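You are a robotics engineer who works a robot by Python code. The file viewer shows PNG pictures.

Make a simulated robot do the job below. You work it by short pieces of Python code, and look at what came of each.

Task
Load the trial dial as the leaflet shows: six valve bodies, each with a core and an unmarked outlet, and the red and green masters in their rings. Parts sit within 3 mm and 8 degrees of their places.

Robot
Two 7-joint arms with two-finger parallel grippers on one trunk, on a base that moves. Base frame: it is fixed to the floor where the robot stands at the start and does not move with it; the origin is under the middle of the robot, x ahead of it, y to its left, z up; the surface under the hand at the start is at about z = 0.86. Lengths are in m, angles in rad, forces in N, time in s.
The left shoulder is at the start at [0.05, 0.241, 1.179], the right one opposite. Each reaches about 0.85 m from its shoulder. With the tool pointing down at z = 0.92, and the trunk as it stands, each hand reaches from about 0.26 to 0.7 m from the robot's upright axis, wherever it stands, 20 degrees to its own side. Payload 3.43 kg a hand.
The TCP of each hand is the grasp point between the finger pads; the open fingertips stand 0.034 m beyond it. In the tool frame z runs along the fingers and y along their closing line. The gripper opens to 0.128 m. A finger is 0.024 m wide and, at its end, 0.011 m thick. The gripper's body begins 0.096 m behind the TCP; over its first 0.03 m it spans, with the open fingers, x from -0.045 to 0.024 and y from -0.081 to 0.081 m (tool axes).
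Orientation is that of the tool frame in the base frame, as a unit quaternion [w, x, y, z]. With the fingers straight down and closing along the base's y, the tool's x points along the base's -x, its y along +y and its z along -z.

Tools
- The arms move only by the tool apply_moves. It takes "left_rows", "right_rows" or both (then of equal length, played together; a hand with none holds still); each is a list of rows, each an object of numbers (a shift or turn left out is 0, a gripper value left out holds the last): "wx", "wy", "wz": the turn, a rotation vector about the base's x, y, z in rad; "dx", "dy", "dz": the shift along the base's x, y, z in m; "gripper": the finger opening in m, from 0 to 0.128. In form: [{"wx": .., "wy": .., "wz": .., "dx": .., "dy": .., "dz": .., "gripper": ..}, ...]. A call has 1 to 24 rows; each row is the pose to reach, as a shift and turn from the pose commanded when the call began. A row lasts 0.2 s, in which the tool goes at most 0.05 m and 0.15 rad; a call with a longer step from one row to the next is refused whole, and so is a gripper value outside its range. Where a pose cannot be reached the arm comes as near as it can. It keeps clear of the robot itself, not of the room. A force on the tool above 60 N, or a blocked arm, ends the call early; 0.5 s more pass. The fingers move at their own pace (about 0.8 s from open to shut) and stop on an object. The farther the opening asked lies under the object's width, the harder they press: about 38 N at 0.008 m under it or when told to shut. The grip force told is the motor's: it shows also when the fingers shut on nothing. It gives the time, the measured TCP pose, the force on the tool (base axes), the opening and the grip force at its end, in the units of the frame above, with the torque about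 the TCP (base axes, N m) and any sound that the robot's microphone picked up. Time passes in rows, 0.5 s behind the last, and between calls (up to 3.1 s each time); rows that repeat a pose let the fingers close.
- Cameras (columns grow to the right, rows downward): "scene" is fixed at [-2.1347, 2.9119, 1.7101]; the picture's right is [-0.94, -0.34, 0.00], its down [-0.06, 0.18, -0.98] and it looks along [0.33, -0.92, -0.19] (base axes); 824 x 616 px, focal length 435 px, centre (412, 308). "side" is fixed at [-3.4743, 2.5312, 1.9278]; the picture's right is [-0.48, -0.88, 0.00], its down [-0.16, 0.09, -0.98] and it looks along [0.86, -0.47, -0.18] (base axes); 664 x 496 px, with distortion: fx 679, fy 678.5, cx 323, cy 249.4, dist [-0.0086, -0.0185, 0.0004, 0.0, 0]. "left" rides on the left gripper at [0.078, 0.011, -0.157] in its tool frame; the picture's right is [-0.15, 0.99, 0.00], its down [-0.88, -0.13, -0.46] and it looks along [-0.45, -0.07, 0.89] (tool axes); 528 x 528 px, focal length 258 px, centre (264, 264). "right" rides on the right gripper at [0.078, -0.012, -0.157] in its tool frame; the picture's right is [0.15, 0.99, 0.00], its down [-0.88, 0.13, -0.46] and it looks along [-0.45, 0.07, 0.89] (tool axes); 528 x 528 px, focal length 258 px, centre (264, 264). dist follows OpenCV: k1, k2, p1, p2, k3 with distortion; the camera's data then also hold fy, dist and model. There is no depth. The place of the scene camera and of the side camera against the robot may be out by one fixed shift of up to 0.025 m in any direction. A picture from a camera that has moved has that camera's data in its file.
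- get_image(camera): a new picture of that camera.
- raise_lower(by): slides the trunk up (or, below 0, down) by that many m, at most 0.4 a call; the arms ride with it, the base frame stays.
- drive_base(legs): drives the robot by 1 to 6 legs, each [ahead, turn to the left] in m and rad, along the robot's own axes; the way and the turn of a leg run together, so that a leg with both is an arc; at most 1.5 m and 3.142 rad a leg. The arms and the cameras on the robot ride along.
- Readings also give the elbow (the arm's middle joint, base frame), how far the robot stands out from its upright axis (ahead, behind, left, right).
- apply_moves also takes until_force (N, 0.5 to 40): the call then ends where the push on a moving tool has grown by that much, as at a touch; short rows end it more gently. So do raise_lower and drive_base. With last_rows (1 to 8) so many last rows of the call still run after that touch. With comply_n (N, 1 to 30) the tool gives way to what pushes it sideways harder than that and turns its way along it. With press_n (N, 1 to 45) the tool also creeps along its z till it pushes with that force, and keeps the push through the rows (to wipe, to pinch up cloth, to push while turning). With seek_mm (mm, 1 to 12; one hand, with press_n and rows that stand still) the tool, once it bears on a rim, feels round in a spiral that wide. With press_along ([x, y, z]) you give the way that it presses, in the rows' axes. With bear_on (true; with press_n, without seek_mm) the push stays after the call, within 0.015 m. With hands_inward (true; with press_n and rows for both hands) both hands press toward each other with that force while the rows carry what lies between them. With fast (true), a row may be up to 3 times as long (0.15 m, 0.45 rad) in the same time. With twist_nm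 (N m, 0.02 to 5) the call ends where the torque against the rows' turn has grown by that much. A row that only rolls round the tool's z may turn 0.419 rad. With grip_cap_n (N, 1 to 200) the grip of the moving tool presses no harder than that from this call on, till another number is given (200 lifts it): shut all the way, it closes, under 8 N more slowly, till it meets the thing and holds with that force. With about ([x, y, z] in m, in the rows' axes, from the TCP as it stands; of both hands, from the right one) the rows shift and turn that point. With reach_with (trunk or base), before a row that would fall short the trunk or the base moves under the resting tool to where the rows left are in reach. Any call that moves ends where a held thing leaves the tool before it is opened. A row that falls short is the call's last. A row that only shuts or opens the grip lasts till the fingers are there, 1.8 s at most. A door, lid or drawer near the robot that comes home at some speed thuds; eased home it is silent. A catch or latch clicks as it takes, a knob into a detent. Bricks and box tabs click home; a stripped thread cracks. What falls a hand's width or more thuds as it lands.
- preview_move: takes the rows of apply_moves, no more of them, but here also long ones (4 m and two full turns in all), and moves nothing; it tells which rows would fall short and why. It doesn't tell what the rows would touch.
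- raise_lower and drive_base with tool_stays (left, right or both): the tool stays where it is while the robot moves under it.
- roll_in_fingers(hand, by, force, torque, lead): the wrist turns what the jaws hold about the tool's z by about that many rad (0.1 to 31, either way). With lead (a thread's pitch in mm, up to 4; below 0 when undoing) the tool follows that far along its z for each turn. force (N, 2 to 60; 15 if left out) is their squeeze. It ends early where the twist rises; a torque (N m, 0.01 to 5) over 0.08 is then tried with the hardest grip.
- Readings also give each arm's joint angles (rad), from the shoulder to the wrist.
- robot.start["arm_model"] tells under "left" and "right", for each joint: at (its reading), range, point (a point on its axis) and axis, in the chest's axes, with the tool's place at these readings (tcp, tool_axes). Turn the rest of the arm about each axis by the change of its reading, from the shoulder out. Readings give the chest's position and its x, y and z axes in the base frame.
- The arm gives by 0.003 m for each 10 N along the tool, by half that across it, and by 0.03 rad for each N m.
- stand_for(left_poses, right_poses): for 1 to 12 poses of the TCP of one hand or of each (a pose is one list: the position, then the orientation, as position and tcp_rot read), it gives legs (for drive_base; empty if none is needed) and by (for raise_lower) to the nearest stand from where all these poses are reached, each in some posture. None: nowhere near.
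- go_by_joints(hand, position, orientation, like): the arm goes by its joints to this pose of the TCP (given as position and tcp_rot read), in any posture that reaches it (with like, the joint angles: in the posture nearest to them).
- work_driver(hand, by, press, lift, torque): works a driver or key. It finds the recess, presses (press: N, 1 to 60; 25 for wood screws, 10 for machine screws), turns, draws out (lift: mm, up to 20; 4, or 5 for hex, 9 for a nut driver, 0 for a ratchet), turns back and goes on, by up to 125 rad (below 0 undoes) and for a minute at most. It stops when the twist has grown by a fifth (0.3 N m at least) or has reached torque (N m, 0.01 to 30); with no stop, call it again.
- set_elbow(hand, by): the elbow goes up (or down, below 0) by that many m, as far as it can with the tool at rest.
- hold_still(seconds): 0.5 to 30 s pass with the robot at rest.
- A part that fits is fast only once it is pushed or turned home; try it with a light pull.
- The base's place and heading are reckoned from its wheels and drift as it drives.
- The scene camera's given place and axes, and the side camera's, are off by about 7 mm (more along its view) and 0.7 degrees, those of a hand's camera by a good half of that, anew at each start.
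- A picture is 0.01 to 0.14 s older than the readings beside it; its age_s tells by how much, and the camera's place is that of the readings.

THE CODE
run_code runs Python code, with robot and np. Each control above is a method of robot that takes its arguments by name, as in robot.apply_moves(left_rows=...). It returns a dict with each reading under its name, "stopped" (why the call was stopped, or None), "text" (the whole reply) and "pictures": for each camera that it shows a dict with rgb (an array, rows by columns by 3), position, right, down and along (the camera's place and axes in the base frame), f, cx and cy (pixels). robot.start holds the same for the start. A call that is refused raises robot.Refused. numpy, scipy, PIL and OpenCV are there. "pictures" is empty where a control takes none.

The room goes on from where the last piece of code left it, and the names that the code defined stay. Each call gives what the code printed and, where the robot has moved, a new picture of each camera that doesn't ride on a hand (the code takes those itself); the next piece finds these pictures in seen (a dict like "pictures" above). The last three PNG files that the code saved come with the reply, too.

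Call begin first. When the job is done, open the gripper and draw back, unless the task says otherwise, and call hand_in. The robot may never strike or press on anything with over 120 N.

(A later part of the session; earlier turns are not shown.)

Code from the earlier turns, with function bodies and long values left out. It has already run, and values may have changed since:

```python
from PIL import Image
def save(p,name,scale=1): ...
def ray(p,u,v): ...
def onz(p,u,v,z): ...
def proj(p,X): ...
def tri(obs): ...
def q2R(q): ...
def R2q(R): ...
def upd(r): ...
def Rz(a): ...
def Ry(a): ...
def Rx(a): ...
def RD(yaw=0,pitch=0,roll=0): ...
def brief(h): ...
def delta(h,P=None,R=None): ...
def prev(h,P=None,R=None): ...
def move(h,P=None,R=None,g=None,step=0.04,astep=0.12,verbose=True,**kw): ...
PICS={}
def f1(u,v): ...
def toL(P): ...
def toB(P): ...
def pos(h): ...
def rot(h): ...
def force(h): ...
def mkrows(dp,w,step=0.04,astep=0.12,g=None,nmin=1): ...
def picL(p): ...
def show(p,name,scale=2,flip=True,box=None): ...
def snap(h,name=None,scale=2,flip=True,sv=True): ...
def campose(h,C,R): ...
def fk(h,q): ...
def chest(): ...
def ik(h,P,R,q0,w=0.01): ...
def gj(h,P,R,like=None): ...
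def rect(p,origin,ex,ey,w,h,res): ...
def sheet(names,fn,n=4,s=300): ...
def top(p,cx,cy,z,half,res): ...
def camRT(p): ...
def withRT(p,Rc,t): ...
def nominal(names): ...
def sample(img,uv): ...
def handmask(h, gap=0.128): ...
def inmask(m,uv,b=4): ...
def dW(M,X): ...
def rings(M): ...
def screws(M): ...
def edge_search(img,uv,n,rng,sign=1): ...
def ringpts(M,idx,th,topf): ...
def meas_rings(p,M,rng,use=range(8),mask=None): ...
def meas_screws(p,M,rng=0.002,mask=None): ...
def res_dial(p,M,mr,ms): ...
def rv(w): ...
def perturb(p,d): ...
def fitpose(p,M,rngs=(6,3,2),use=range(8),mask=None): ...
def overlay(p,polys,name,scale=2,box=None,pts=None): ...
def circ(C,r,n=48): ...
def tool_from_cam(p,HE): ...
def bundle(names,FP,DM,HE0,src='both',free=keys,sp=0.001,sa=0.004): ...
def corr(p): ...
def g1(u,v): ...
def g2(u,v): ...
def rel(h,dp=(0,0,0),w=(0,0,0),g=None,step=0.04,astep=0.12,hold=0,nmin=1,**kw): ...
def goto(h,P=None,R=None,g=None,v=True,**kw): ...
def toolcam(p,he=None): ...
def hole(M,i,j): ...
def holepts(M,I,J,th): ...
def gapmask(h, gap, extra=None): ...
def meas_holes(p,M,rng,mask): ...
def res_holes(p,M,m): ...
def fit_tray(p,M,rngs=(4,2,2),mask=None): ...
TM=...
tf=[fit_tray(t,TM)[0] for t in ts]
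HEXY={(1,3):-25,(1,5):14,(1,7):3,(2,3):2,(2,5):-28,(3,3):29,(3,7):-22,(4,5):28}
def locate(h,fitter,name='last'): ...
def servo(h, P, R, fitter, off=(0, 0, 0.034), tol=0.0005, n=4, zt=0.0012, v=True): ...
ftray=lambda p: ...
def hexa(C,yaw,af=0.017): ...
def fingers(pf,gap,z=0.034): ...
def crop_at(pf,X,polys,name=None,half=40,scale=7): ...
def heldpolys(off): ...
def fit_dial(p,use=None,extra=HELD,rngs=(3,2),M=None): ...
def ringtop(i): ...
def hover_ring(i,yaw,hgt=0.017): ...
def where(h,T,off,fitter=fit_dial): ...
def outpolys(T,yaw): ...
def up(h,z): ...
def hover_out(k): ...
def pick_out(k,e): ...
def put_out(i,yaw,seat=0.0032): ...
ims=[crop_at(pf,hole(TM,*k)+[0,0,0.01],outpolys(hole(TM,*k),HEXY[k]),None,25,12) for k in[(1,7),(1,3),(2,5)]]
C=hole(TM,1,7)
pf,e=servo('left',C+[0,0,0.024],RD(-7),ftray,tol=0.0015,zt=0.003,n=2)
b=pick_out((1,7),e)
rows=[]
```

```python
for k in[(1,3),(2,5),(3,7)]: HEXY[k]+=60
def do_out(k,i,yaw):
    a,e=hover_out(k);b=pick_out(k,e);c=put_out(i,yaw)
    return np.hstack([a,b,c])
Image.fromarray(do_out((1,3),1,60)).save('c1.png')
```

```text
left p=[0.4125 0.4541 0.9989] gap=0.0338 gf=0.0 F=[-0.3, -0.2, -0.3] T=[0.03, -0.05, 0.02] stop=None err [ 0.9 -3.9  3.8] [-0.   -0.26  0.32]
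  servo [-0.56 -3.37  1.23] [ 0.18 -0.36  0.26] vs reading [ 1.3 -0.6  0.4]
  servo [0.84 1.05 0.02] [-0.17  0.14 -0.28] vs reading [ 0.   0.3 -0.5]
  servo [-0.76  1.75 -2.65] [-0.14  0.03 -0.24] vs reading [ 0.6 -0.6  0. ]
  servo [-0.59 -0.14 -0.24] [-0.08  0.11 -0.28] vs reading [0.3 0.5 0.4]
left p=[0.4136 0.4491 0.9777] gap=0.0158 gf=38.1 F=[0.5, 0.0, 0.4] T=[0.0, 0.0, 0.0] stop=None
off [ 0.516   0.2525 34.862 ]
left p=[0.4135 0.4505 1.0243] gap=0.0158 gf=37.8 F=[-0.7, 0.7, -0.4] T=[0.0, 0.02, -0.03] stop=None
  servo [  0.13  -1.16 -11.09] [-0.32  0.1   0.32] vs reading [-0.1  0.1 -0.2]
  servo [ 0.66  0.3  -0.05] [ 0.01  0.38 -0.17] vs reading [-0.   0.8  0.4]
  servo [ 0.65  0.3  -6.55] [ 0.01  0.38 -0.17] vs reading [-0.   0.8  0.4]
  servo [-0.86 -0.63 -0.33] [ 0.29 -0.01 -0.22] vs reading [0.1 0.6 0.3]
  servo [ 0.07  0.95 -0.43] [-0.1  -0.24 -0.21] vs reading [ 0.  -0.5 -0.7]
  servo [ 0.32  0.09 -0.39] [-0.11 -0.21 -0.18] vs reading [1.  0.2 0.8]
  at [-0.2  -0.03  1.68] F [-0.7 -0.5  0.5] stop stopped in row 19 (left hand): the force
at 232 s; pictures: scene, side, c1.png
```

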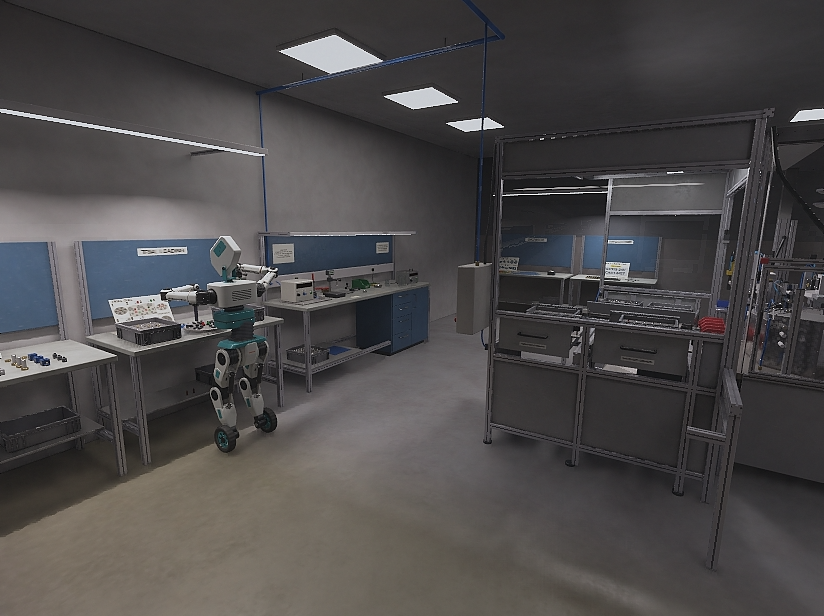

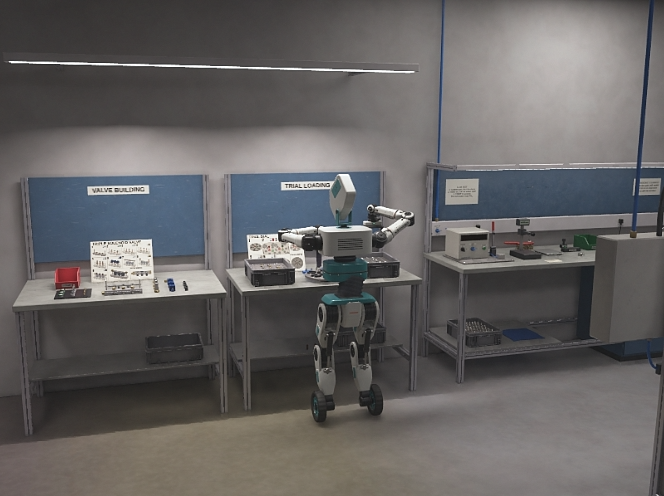

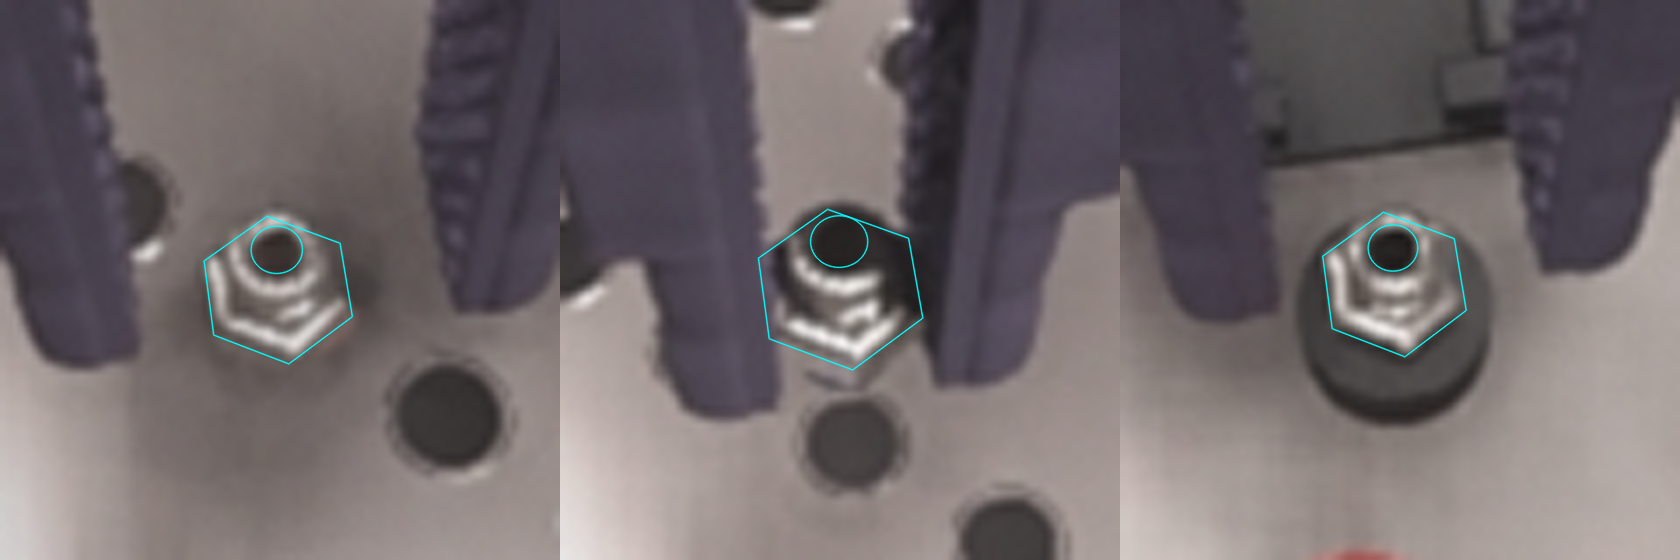

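```python
a1=do_out((2,5),2,120);a2=do_out((3,3),3,0)
Image.fromarray(np.vstack([a1,a2])).save('c1.png')
```

```text
left p=[0.4697 0.4027 1.0691] gap=0.0337 gf=0.1 F=[0.1, 1.0, 0.1] T=[-0.01, 0.02, 0.0] stop=None err [-1.4 -4.8  0.9] [ 0.36 -0.46  0.07]
  servo [ 0.54 -3.76 -0.95] [ 0.3  -0.44 -0.06] vs reading [ 1.1 -0.   0.3]
  servo [-0.14  0.72 -0.16] [-0.01 -0.01 -0.08] vs reading [-0.2  0.6 -0.6]
  servo [ 0.15  2.39 -2.55] [ 0.09 -0.04 -0.07] vs reading [-0.6  0.9  0.3]
  servo [-0.17  1.14 -0.42] [ 0.06 -0.02 -0.08] vs reading [-0.   0.8 -1. ]
  servo [-0.45 -0.29 -0.43] [ 0.07 -0.02 -0.08] vs reading [-0.1  0.  -0.7]
left p=[0.4692 0.3992 0.9785] gap=0.0155 gf=37.6 F=[0.0, 0.4, -0.1] T=[-0.01, 0.0, 0.01] stop=None
off [ 0.5531  0.0727 35.1049]
left p=[0.4675 0.3995 1.0253] gap=0.0155 gf=38.0 F=[-0.2, -0.1, -0.6] T=[0.0, 0.0, -0.03] stop=None
  servo [ 3.7  -0.57 -7.86] [-0.2   0.05  0.57] vs reading [ 0.2  1.  -0. ]
  servo [-1.08  0.4  -0.55] [-0.34 -0.08 -0.31] vs reading [ 0.4  0.1 -0.1]
  servo [-1.08  0.4  -7.04] [-0.34 -0.08 -0.31] vs reading [ 0.4  0.1 -0.1]
  servo [-0.12 -0.91 -0.41] [ 0.27 -0.11  0.11] vs reading [0.7 0.2 0.1]
  servo [-0.56  0.06 -0.45] [ 0.16 -0.08  0.13] vs reading [ 0.5 -0.1  0.2]
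  at [ 0.92 -0.58  1.47] F [-1.1  1.5 -0.4] stop stopped in row 21 (left hand): the force
  servo [-0.39  1.35 -1.85] [-0.07  0.04 -0.07] vs reading [-1.3 -0.4  0.3]
  servo [ 0.71 -0.22  0.37] [-0.02 -0.04 -0.04] vs reading [-0.6 -0.3  0.1]
  servo [ 0.34  0.54 -1.19] [-0.    0.02 -0.05] vs reading [-0.2 -0.2  0.2]
  servo [-0.62 -0.17 -0.29] [ 0.01  0.01 -0.09] vs reading [-0.2 -0.4  0.4]
left p=[0.5281 0.4462 0.978 ] gap=0.0157 gf=38.1 F=[0.3, -0.1, -0.2] T=[0.01, -0.02, 0.0] stop=None
off [ 0.6098  0.1234 34.9548]
left p=[0.525  0.4479 1.0252] gap=0.0157 gf=38.4 F=[0.5, -0.3, -0.6] T=[0.0, 0.0, 0.03] stop=None
  servo [  0.58  -0.72 -11.62] [-0.23  0.18 -0.12] vs reading [ 0.2  0.3 -0.7]
  servo [ 1.55 -0.27  1.19] [-0.3   0.13 -0.05] vs reading [ 0.1  0.4 -0.3]
  servo [ 1.54 -0.28 -5.3 ] [-0.29  0.13 -0.05] vs reading [ 0.1  0.4 -0.3]
  servo [-1.01 -0.02  0.63] [-0.36  0.11 -0.11] vs reading [ 0.6 -0.3  0.3]
  servo [-1.03 -0.31 -0.22] [-0.25  0.14 -0.12] vs reading [-0.   0.4  0.1]
  servo [ 0.26 -0.64 -0.16] [-0.31  0.17 -0.1 ] vs reading [0.5 0.4 0.3]
  servo [ 0.06  0.57 -0.22] [-0.29  0.14 -0.08] vs reading [ 0.  -0.3  0.3]
  at [ 0.3  -0.36 10.66] F [-0.3  1.1 -0.7] stop stopped in row 7 (left hand): the force 
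not in; again
  servo [-0.29  0.35  2.81] [-0.29  0.07 -0.11] vs reading [-0.3  0.3  0.1]
  servo [-0.52  0.34 -0.89] [-0.27  0.16 -0.09] vs reading [ 0.7  0.5 -1. ]
  servo [-0.68  0.36  0.37] [-0.29  0.11 -0.12] vs reading [0.5 0.5 0.1]
  servo [-0.23 -0.57 -0.26] [-0.27  0.14 -0.07] vs reading [0.7 0.1 0.1]
  servo [ 0.53 -0.1  -0.42] [-0.34  0.12 -0.12] vs reading [ 0.6  0.1 -0.3]
  at [-0.03  0.09  1.12] F [-0.5 -0.   0.3] stop stopped in row 20 (left hand): the force
at 287 s; pictures: scene, side, c1.png
```

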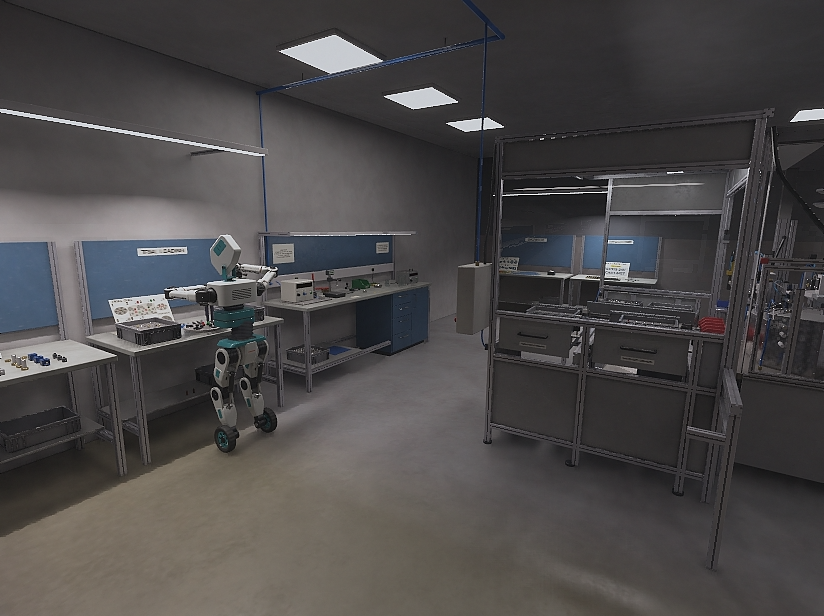

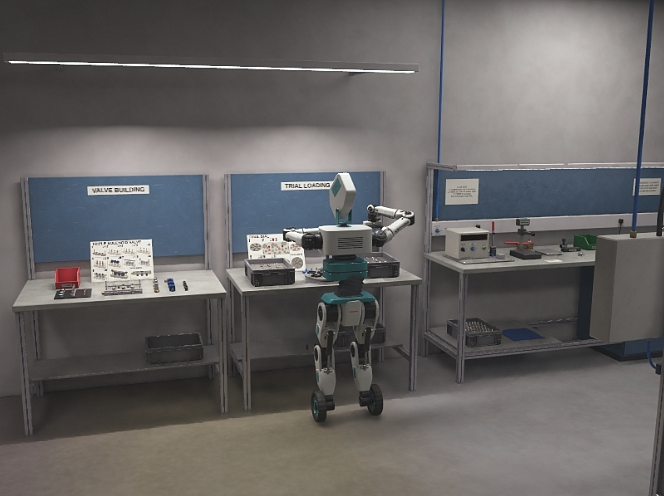

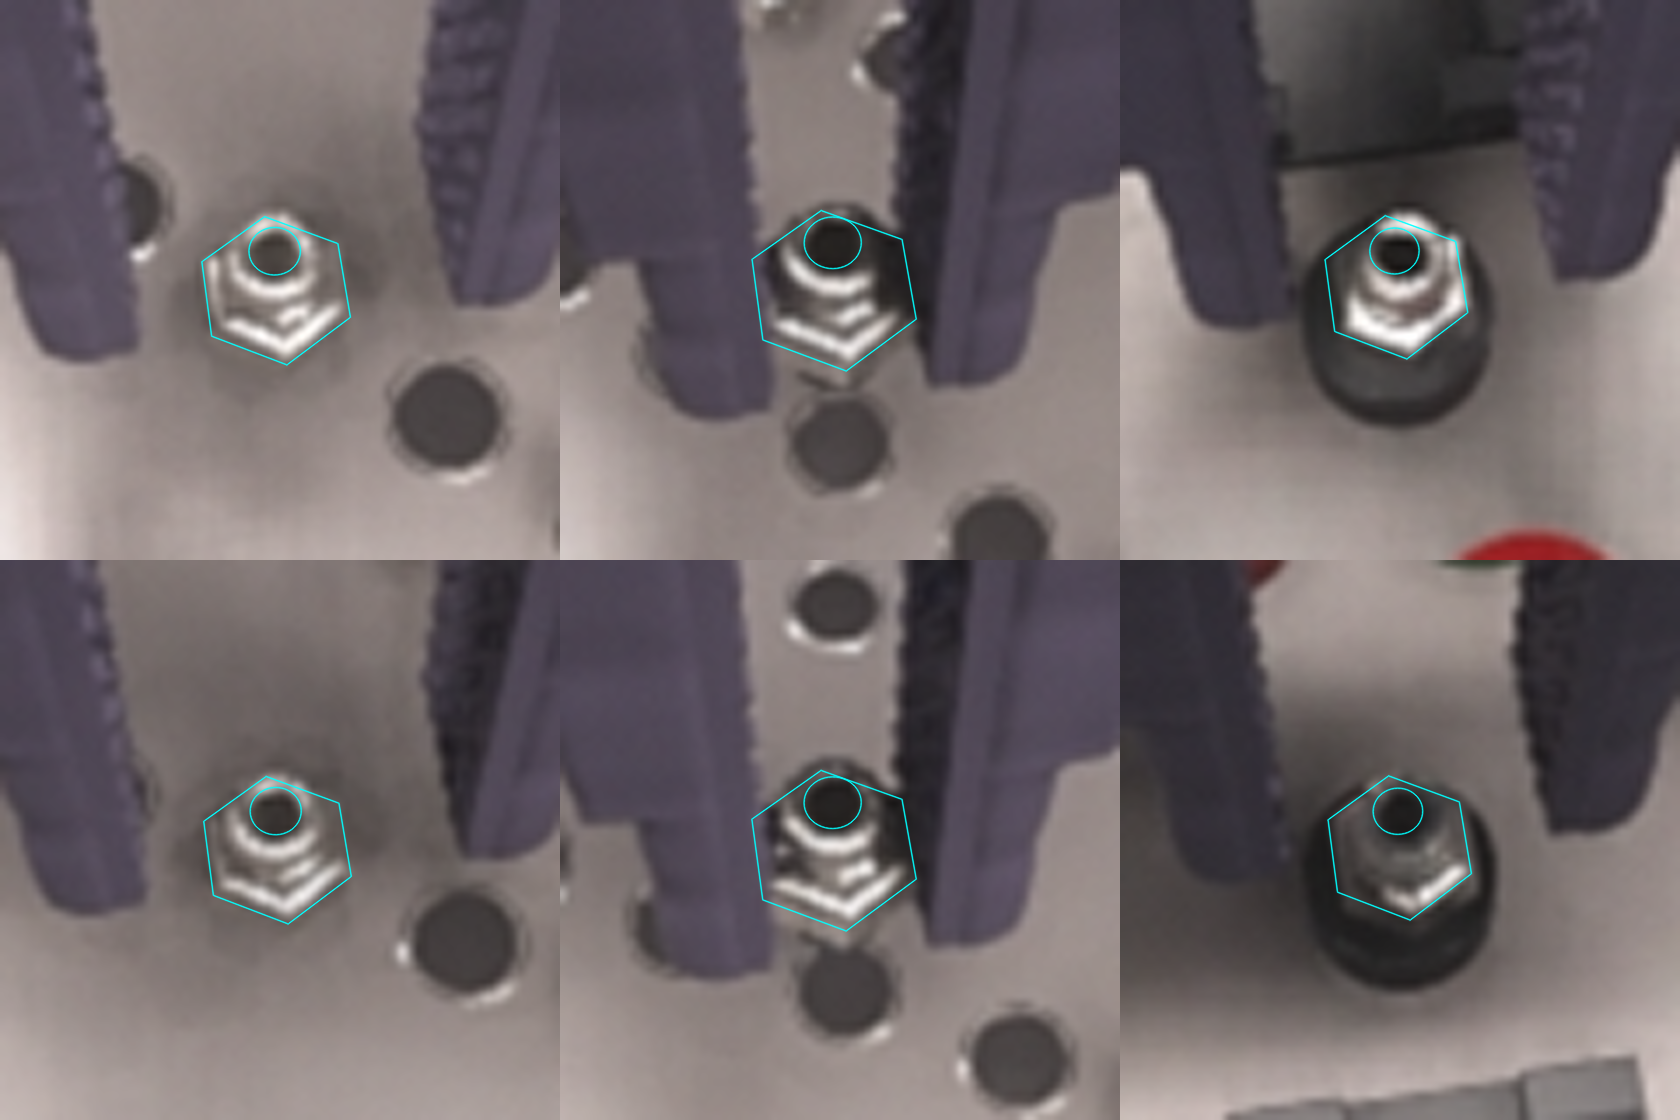

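```python
a1=do_out((3,7),4,60);a2=do_out((4,5),5,120)
Image.fromarray(np.vstack([a1,a2])).save('c1.png')
up('left',1.0);goto('left',[0.45,0,1.0],RD(30),g=0.128)
snap('left','c2')
```

```text
left p=[0.5212 0.3494 1.0003] gap=0.0337 gf=0.0 F=[-0.2, -0.3, -0.5] T=[0.0, 0.01, 0.01] stop=None err [ 2.  -3.9  2.4] [ 0.26 -0.01  0.21]
  servo [ 2.16 -4.2   1.96] [ 0.48 -0.1   0.03] vs reading [-0.4  0.8 -1.2]
  servo [ 0.04  1.34 -0.45] [-0.23  0.04  0.04] vs reading [-0.3  0.8 -0.6]
  servo [-2.28  1.49 -3.44] [-0.22  0.09  0.02] vs reading [0.2 1.7 0.5]
  servo [-0.05  1.57 -0.21] [-0.23  0.07  0.02] vs reading [-0.4  0.3 -0.2]
  servo [ 0.64  0.16 -0.3 ] [-0.19  0.09  0.03] vs reading [0.  0.  0.2]
left p=[0.5238 0.3444 0.9778] gap=0.0158 gf=37.8 F=[-0.9, -0.4, -0.7] T=[0.01, -0.02, 0.0] stop=None
off [-0.6154 -0.3512 34.9858]
left p=[0.5224 0.3445 1.0246] gap=0.0158 gf=38.2 F=[0.6, 0.5, 0.1] T=[-0.06, 0.03, 0.0] stop=None
left p=[ 0.3899 -0.0558  1.073 ] gap=0.0158 gf=38.3 F=[0.4, -0.4, -0.4] T=[0.03, 0.05, 0.02] stop=None err [ 4.7  0.2 -3. ] [-0.02 -0.16  0.11]
  servo [  2.55  -0.19 -12.91] [-0.12  0.06  0.19] vs reading [ 0.3 -0.5 -0. ]
  servo [-0.73 -0.51  0.17] [-0.14  0.02  0.17] vs reading [ 0.7 -0.  -0.1]
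  servo [-0.76 -0.53 -6.25] [-0.14  0.03  0.18] vs reading [ 0.7 -0.  -0.2]
  servo [-0.82 -0.22  0.56] [-0.15  0.09  0.2 ] vs reading [1.  0.1 0.2]
  servo [0.   0.14 0.57] [-0.12  0.08  0.2 ] vs reading [ 0.9  0.  -0.2]
  at [ 0.53 -0.37  0.94] F [-0.4 -0.2  0. ] stop stopped in row 18 (left hand): the force
  servo [ 0.26  2.45 -0.82] [ 0.45 -0.19 -0.13] vs reading [-0.7  0.3  0.5]
  servo [-0.49 -0.53 -0.81] [-0.26 -0.05 -0.14] vs reading [-0.4  0.7 -0.5]
  servo [ 1.35 -0.27 -1.86] [-0.23 -0.1  -0.14] vs reading [-1.4 -0.1  0.5]
  servo [-0.74 -0.12 -0.37] [-0.21 -0.1  -0.09] vs reading [-0.2  0.9  0.1]
  servo [-0.01 -1.21 -0.31] [-0.23 -0.02 -0.15] vs reading [-0.9  0.5  1. ]
  servo [ 0.3   0.29 -0.35] [-0.23 -0.04 -0.14] vs reading [-0.3  0.3 -0.3]
left p=[0.5822 0.3932 0.9785] gap=0.0158 gf=38.2 F=[0.7, -0.1, 0.1] T=[-0.03, 0.02, 0.03] stop=None
off [-0.422   0.0057 35.0845]
left p=[0.582  0.3921 1.0238] gap=0.0158 gf=38.7 F=[0.2, -0.1, 1.0] T=[-0.01, 0.0, 0.03] stop=None
  servo [ 0.63  1.64 -9.43] [ 0.02 -0.15  0.34] vs reading [-0.2  0.5  0.2]
  servo [ 0.15 -0.66 -0.33] [ 0.09 -0.08  0.28] vs reading [1.  0.4 0.3]
  servo [ 0.15 -0.66 -6.85] [ 0.09 -0.08  0.28] vs reading [1.  0.4 0.3]
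  servo [-1.02 -0.48  0.79] [ 0.01 -0.14  0.3 ] vs reading [0.8 0.9 0. ]
  servo [-0.32  0.1  -0.04] [-0.03 -0.14  0.27] vs reading [0.6 0.1 0.6]
  at [0.52 0.24 1.13] F [-0.2 -0.2  0.1] stop stopped in row 22 (left hand): the force
left p=[0.4492 0.0022 0.9996] gap=0.1279 gf=0.0 F=[0.2, -0.1, -0.2] T=[-0.01, 0.02, -0.01] stop=None err [ 0.8 -2.2  0.4] [ 0.13  0.3  -0.11]
at 340 s; pictures: scene, side, c1.png, c2.png
```

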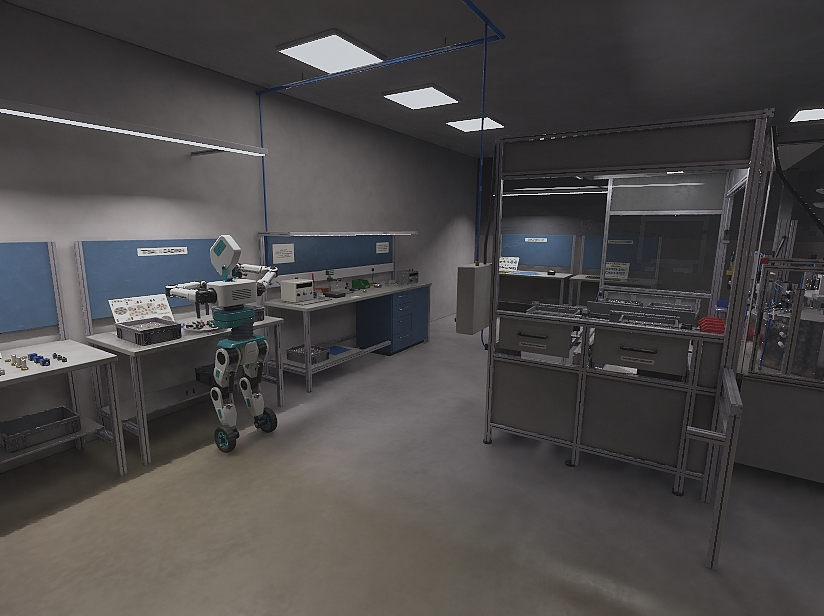

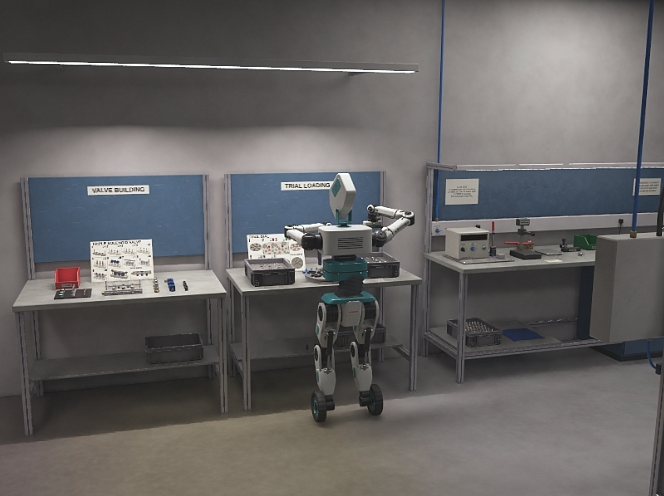

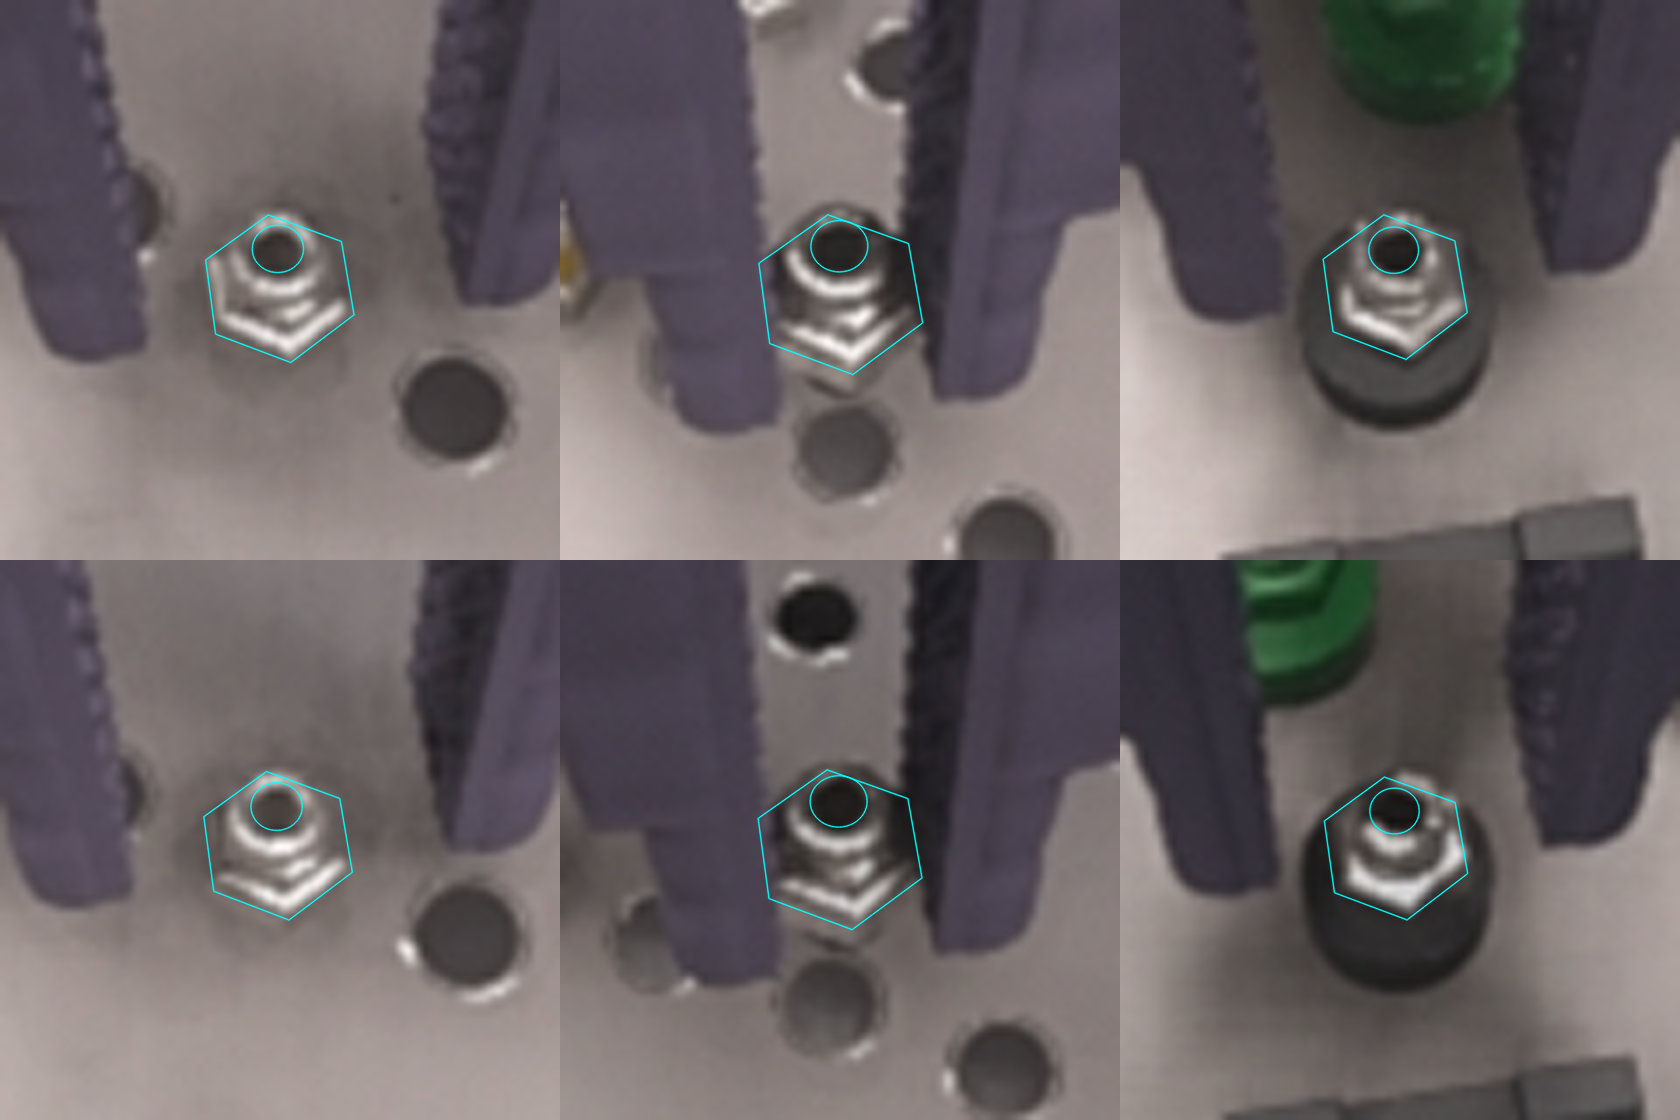

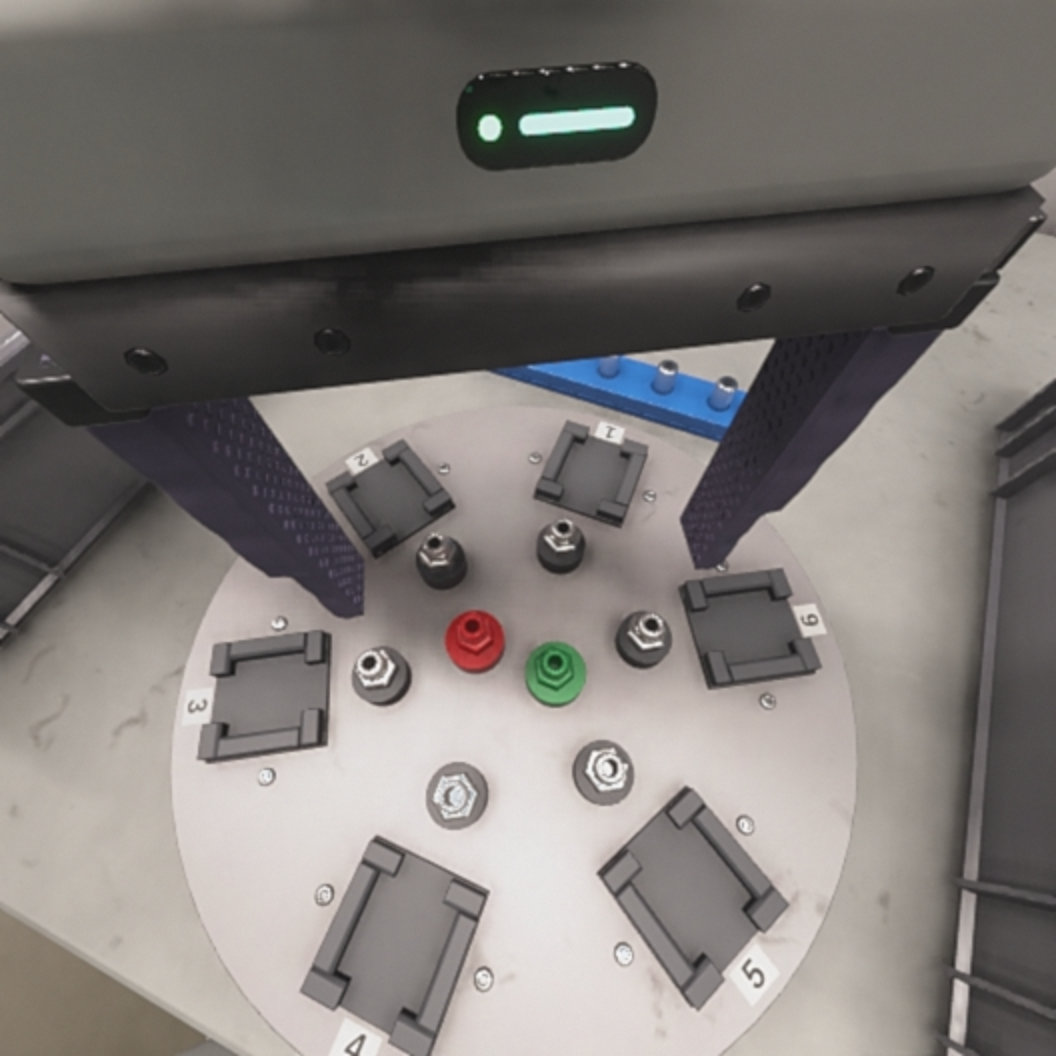

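```python
up('left',1.1);goto('left',[0.42,0.42,1.1],RD(10))
snap('left','trayafter',sv=False)
goto('right',[0.44,-0.35,1.05],RD(0,0),g=0.128);snap('right','B1',sv=False)
goto('right',[0.60,-0.35,1.05],RD(0,0));snap('right','B2',sv=False)
goto('right',[0.47,-0.35,1.07],RD(0,35));snap('right','B3',sv=False)
show(PICS['B1'],'c1',3,True,(60,30,460,340));show(PICS['B2'],'c2',3,True,(60,0,460,310));show(PICS['B3'],'c3',3,True,(60,0,460,310))
```

```text
left p=[0.418  0.4215 1.0999] gap=0.1279 gf=0.1 F=[-0.2, 0.5, -0.9] T=[0.04, 0.01, -0.02] stop=None err [ 2.  -1.5  0.1] [ 0.47 -0.02  0.02]
right p=[ 0.4433 -0.3489  1.0482] gap=0.1279 gf=0.0 F=[-0.4, -1.0, -0.1] T=[-0.01, 0.04, -0.01] stop=None err [-3.3 -1.1  1.8] [ 0.23  0.02 -0.21]
right p=[ 0.6038 -0.3514  1.0479] gap=0.1279 gf=0.2 F=[0.3, 0.8, -0.2] T=[0.01, 0.01, -0.01] stop=None err [-3.8  1.4  2.1] [ 0.05 -0.46 -0.21]
right p=[ 0.4683 -0.3535  1.0678] gap=0.1279 gf=0.1 F=[0.9, -0.3, -0.5] T=[0.01, 0.02, -0.01] stop=None err [1.7 3.5 2.2] [0.2  0.03 0.21]
at 348 s; pictures: scene, side, c1.png, c2.png, c3.png
```

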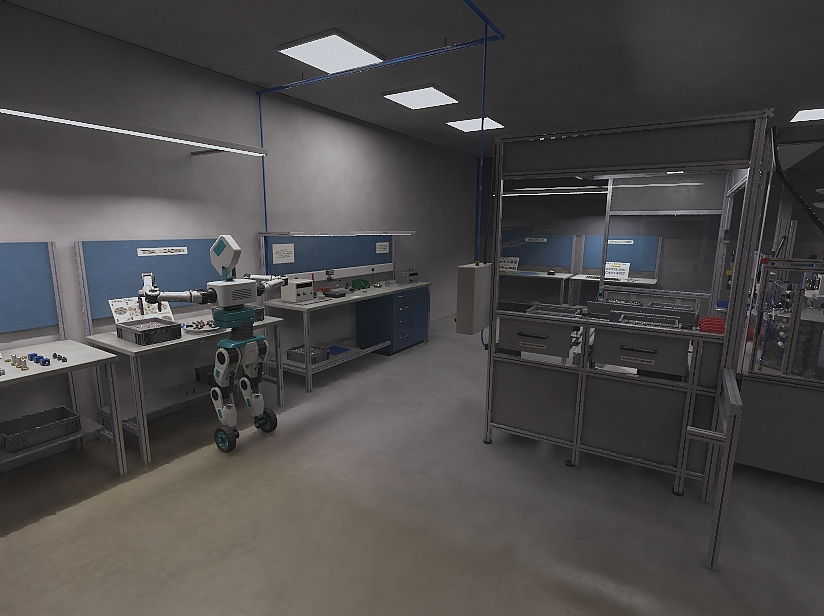

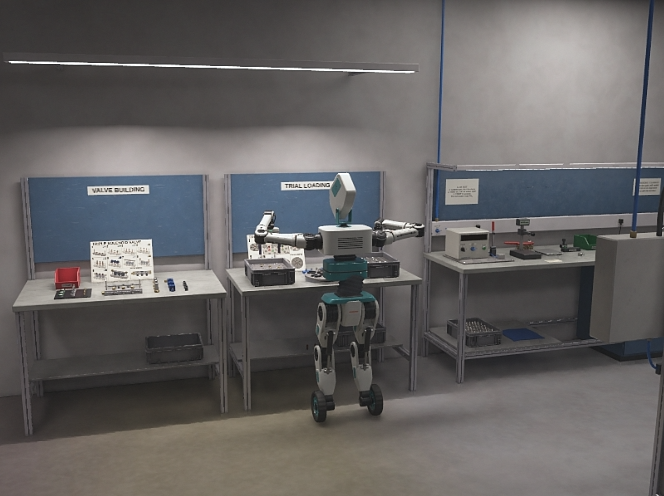

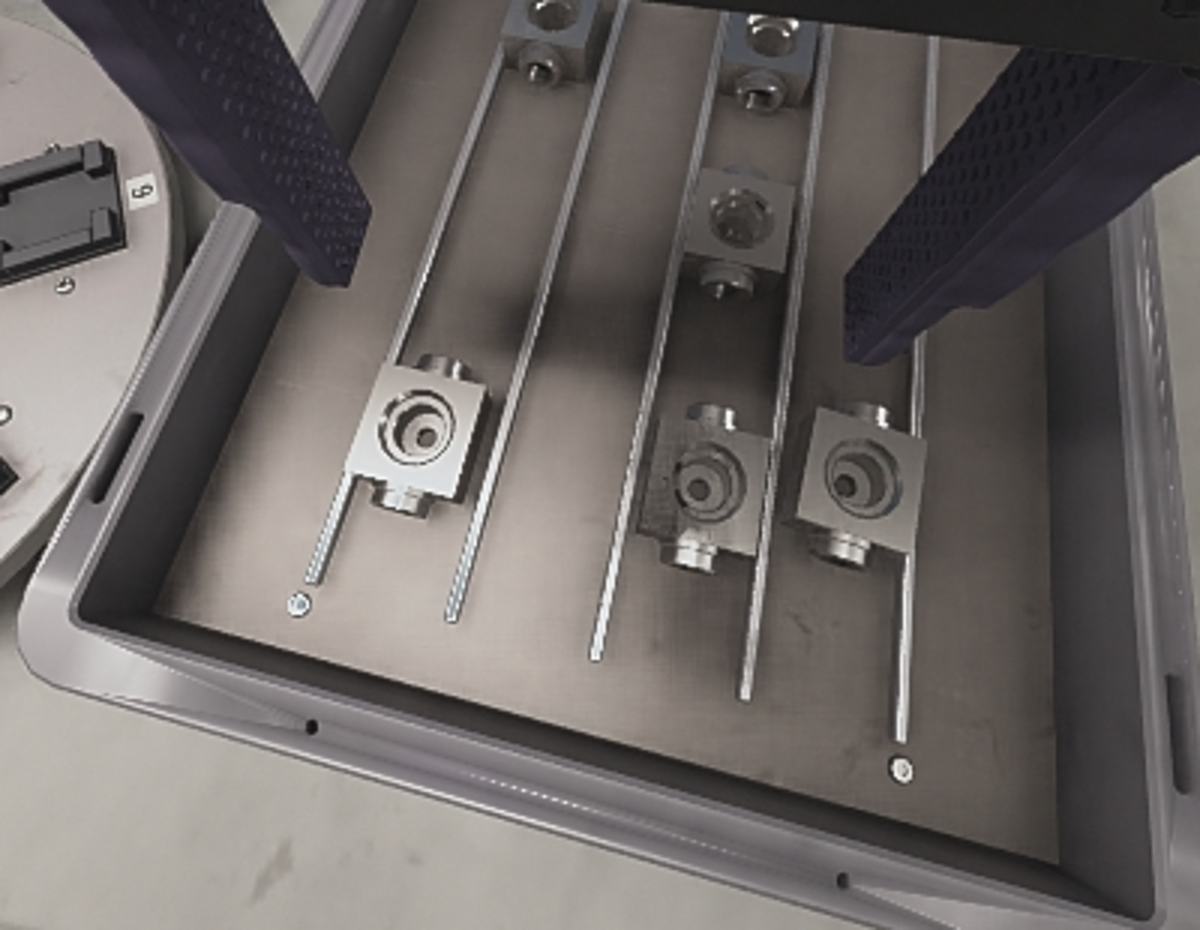

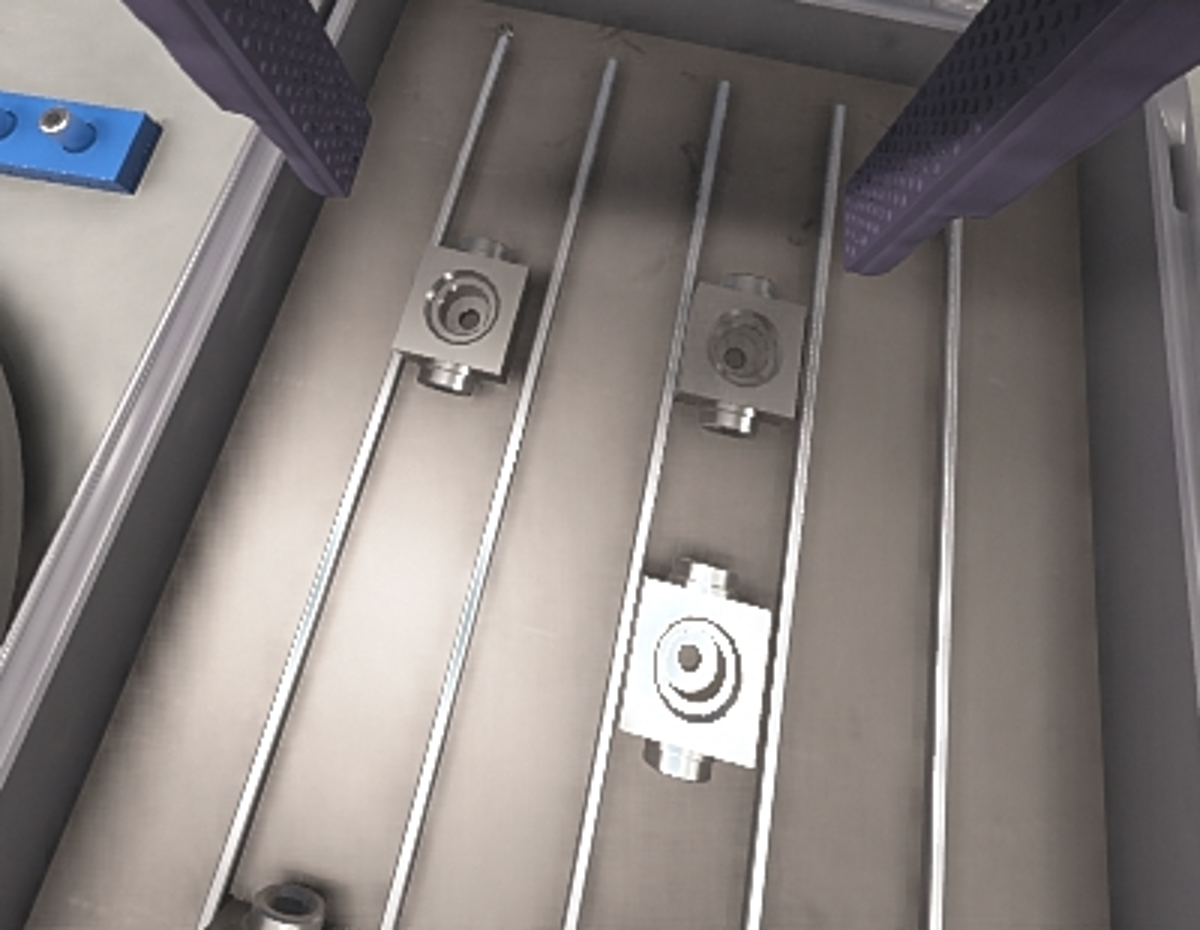

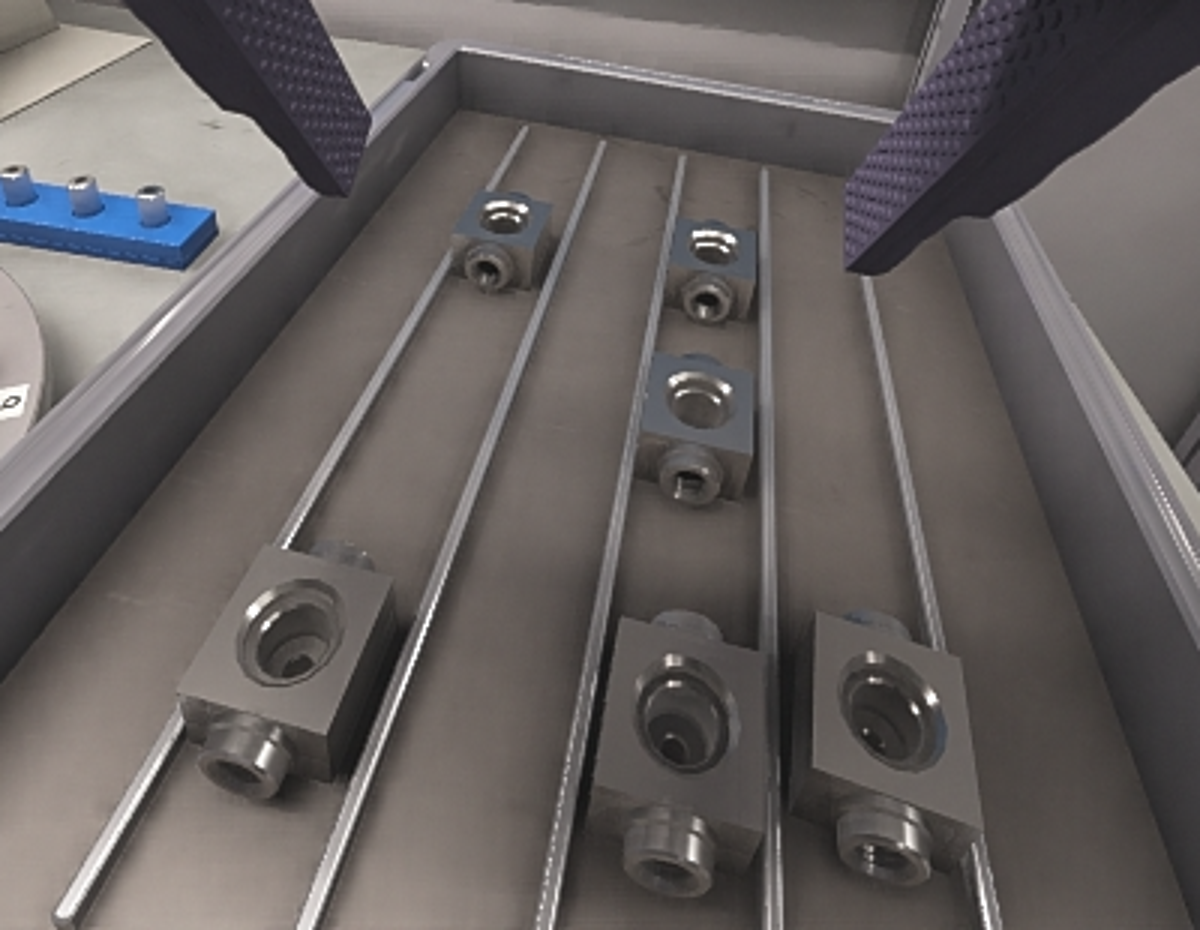

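```python
b1,b2,b3=[corr(PICS[k]) for k in('B1','B2','B3')]
for n,obs in [('A FL',[(b1,g1(384,363)),(b3,g2(262,545))]),('A FR',[(b1,g1(486,384)),(b3,g2(391,574))]),('A NR',[(b1,g1(453,499)),(b3,g2(327,737))]),('A NL',[(b1,g1(345,471)),(b3,g2(178,694))]),
 ('A NRbot',[(b1,g1(466,499)),(b3,g2(333,781))]),
 ('C FL',[(b1,g1(818,407)),(b3,g2(817,610))]),('C FR',[(b1,g1(926,439)),(b3,g2(961,657))]),('C NL',[(b1,g1(797,516)),(b3,g2(813,769))]),('C NR',[(b1,g1(913,553)),(b3,g2(982,830))]),
 ('D FL',[(b1,g1(700,168)),(b2,g2(645,577)),(b3,g2(653,354))]),('D NR',[(b1,g1(786,271)),(b2,g2(753,768)),(b3,g2(752,455))]),('D NL',[(b1,g1(686,252)),(b2,g2(621,728)),(b3,g2(642,428))]),
 ('rail end',[(b1,g1(313,581)),(b3,g2(65,917))]),('railfar',[(b2,g2(612,62)),(b3,g2(603,143))]),('floor corner',[(b2,g2(415,-5)),(b3,g2(458,110))])]:
    X,e=tri([(p,*uv) for p,uv in obs]);print(n,X,np.round(np.abs(e).max(),2))
Image.fromarray(top(b1,0.40,-0.35,0.966,0.11,0.0002)).save('c1.png')
Image.fromarray(top(b2,0.54,-0.35,0.966,0.11,0.0002)).save('c2.png')
```

```text
A FL [ 0.4251 -0.2843  0.9638] 0.24
A FR [ 0.4235 -0.3175  0.9641] 0.39
A NR [ 0.3885 -0.316   0.9651] 0.5
A NL [ 0.3914 -0.2824  0.9637] 0.89
A NRbot [ 0.3918 -0.3148  0.9378] 0.5
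C FL [ 0.4322 -0.4205  0.9653] 0.06
C FR [ 0.428  -0.454   0.9637] 0.18
C NL [ 0.3996 -0.4157  0.9631] 0.19
C NR [ 0.3949 -0.4491  0.9622] 0.59
D FL [ 0.5148 -0.3776  0.9609] 0.98
D NR [ 0.4781 -0.4093  0.9623] 0.97
D NL [ 0.4807 -0.3757  0.9621] 1.02
rail end [ 0.361  -0.2769  0.9475] 0.49
railfar [ 0.686  -0.3448  0.946 ] 0.57
floor corner [ 0.7084 -0.2583  0.9415] 1.2
at 348 s; pictures: c1.png, c2.png
```

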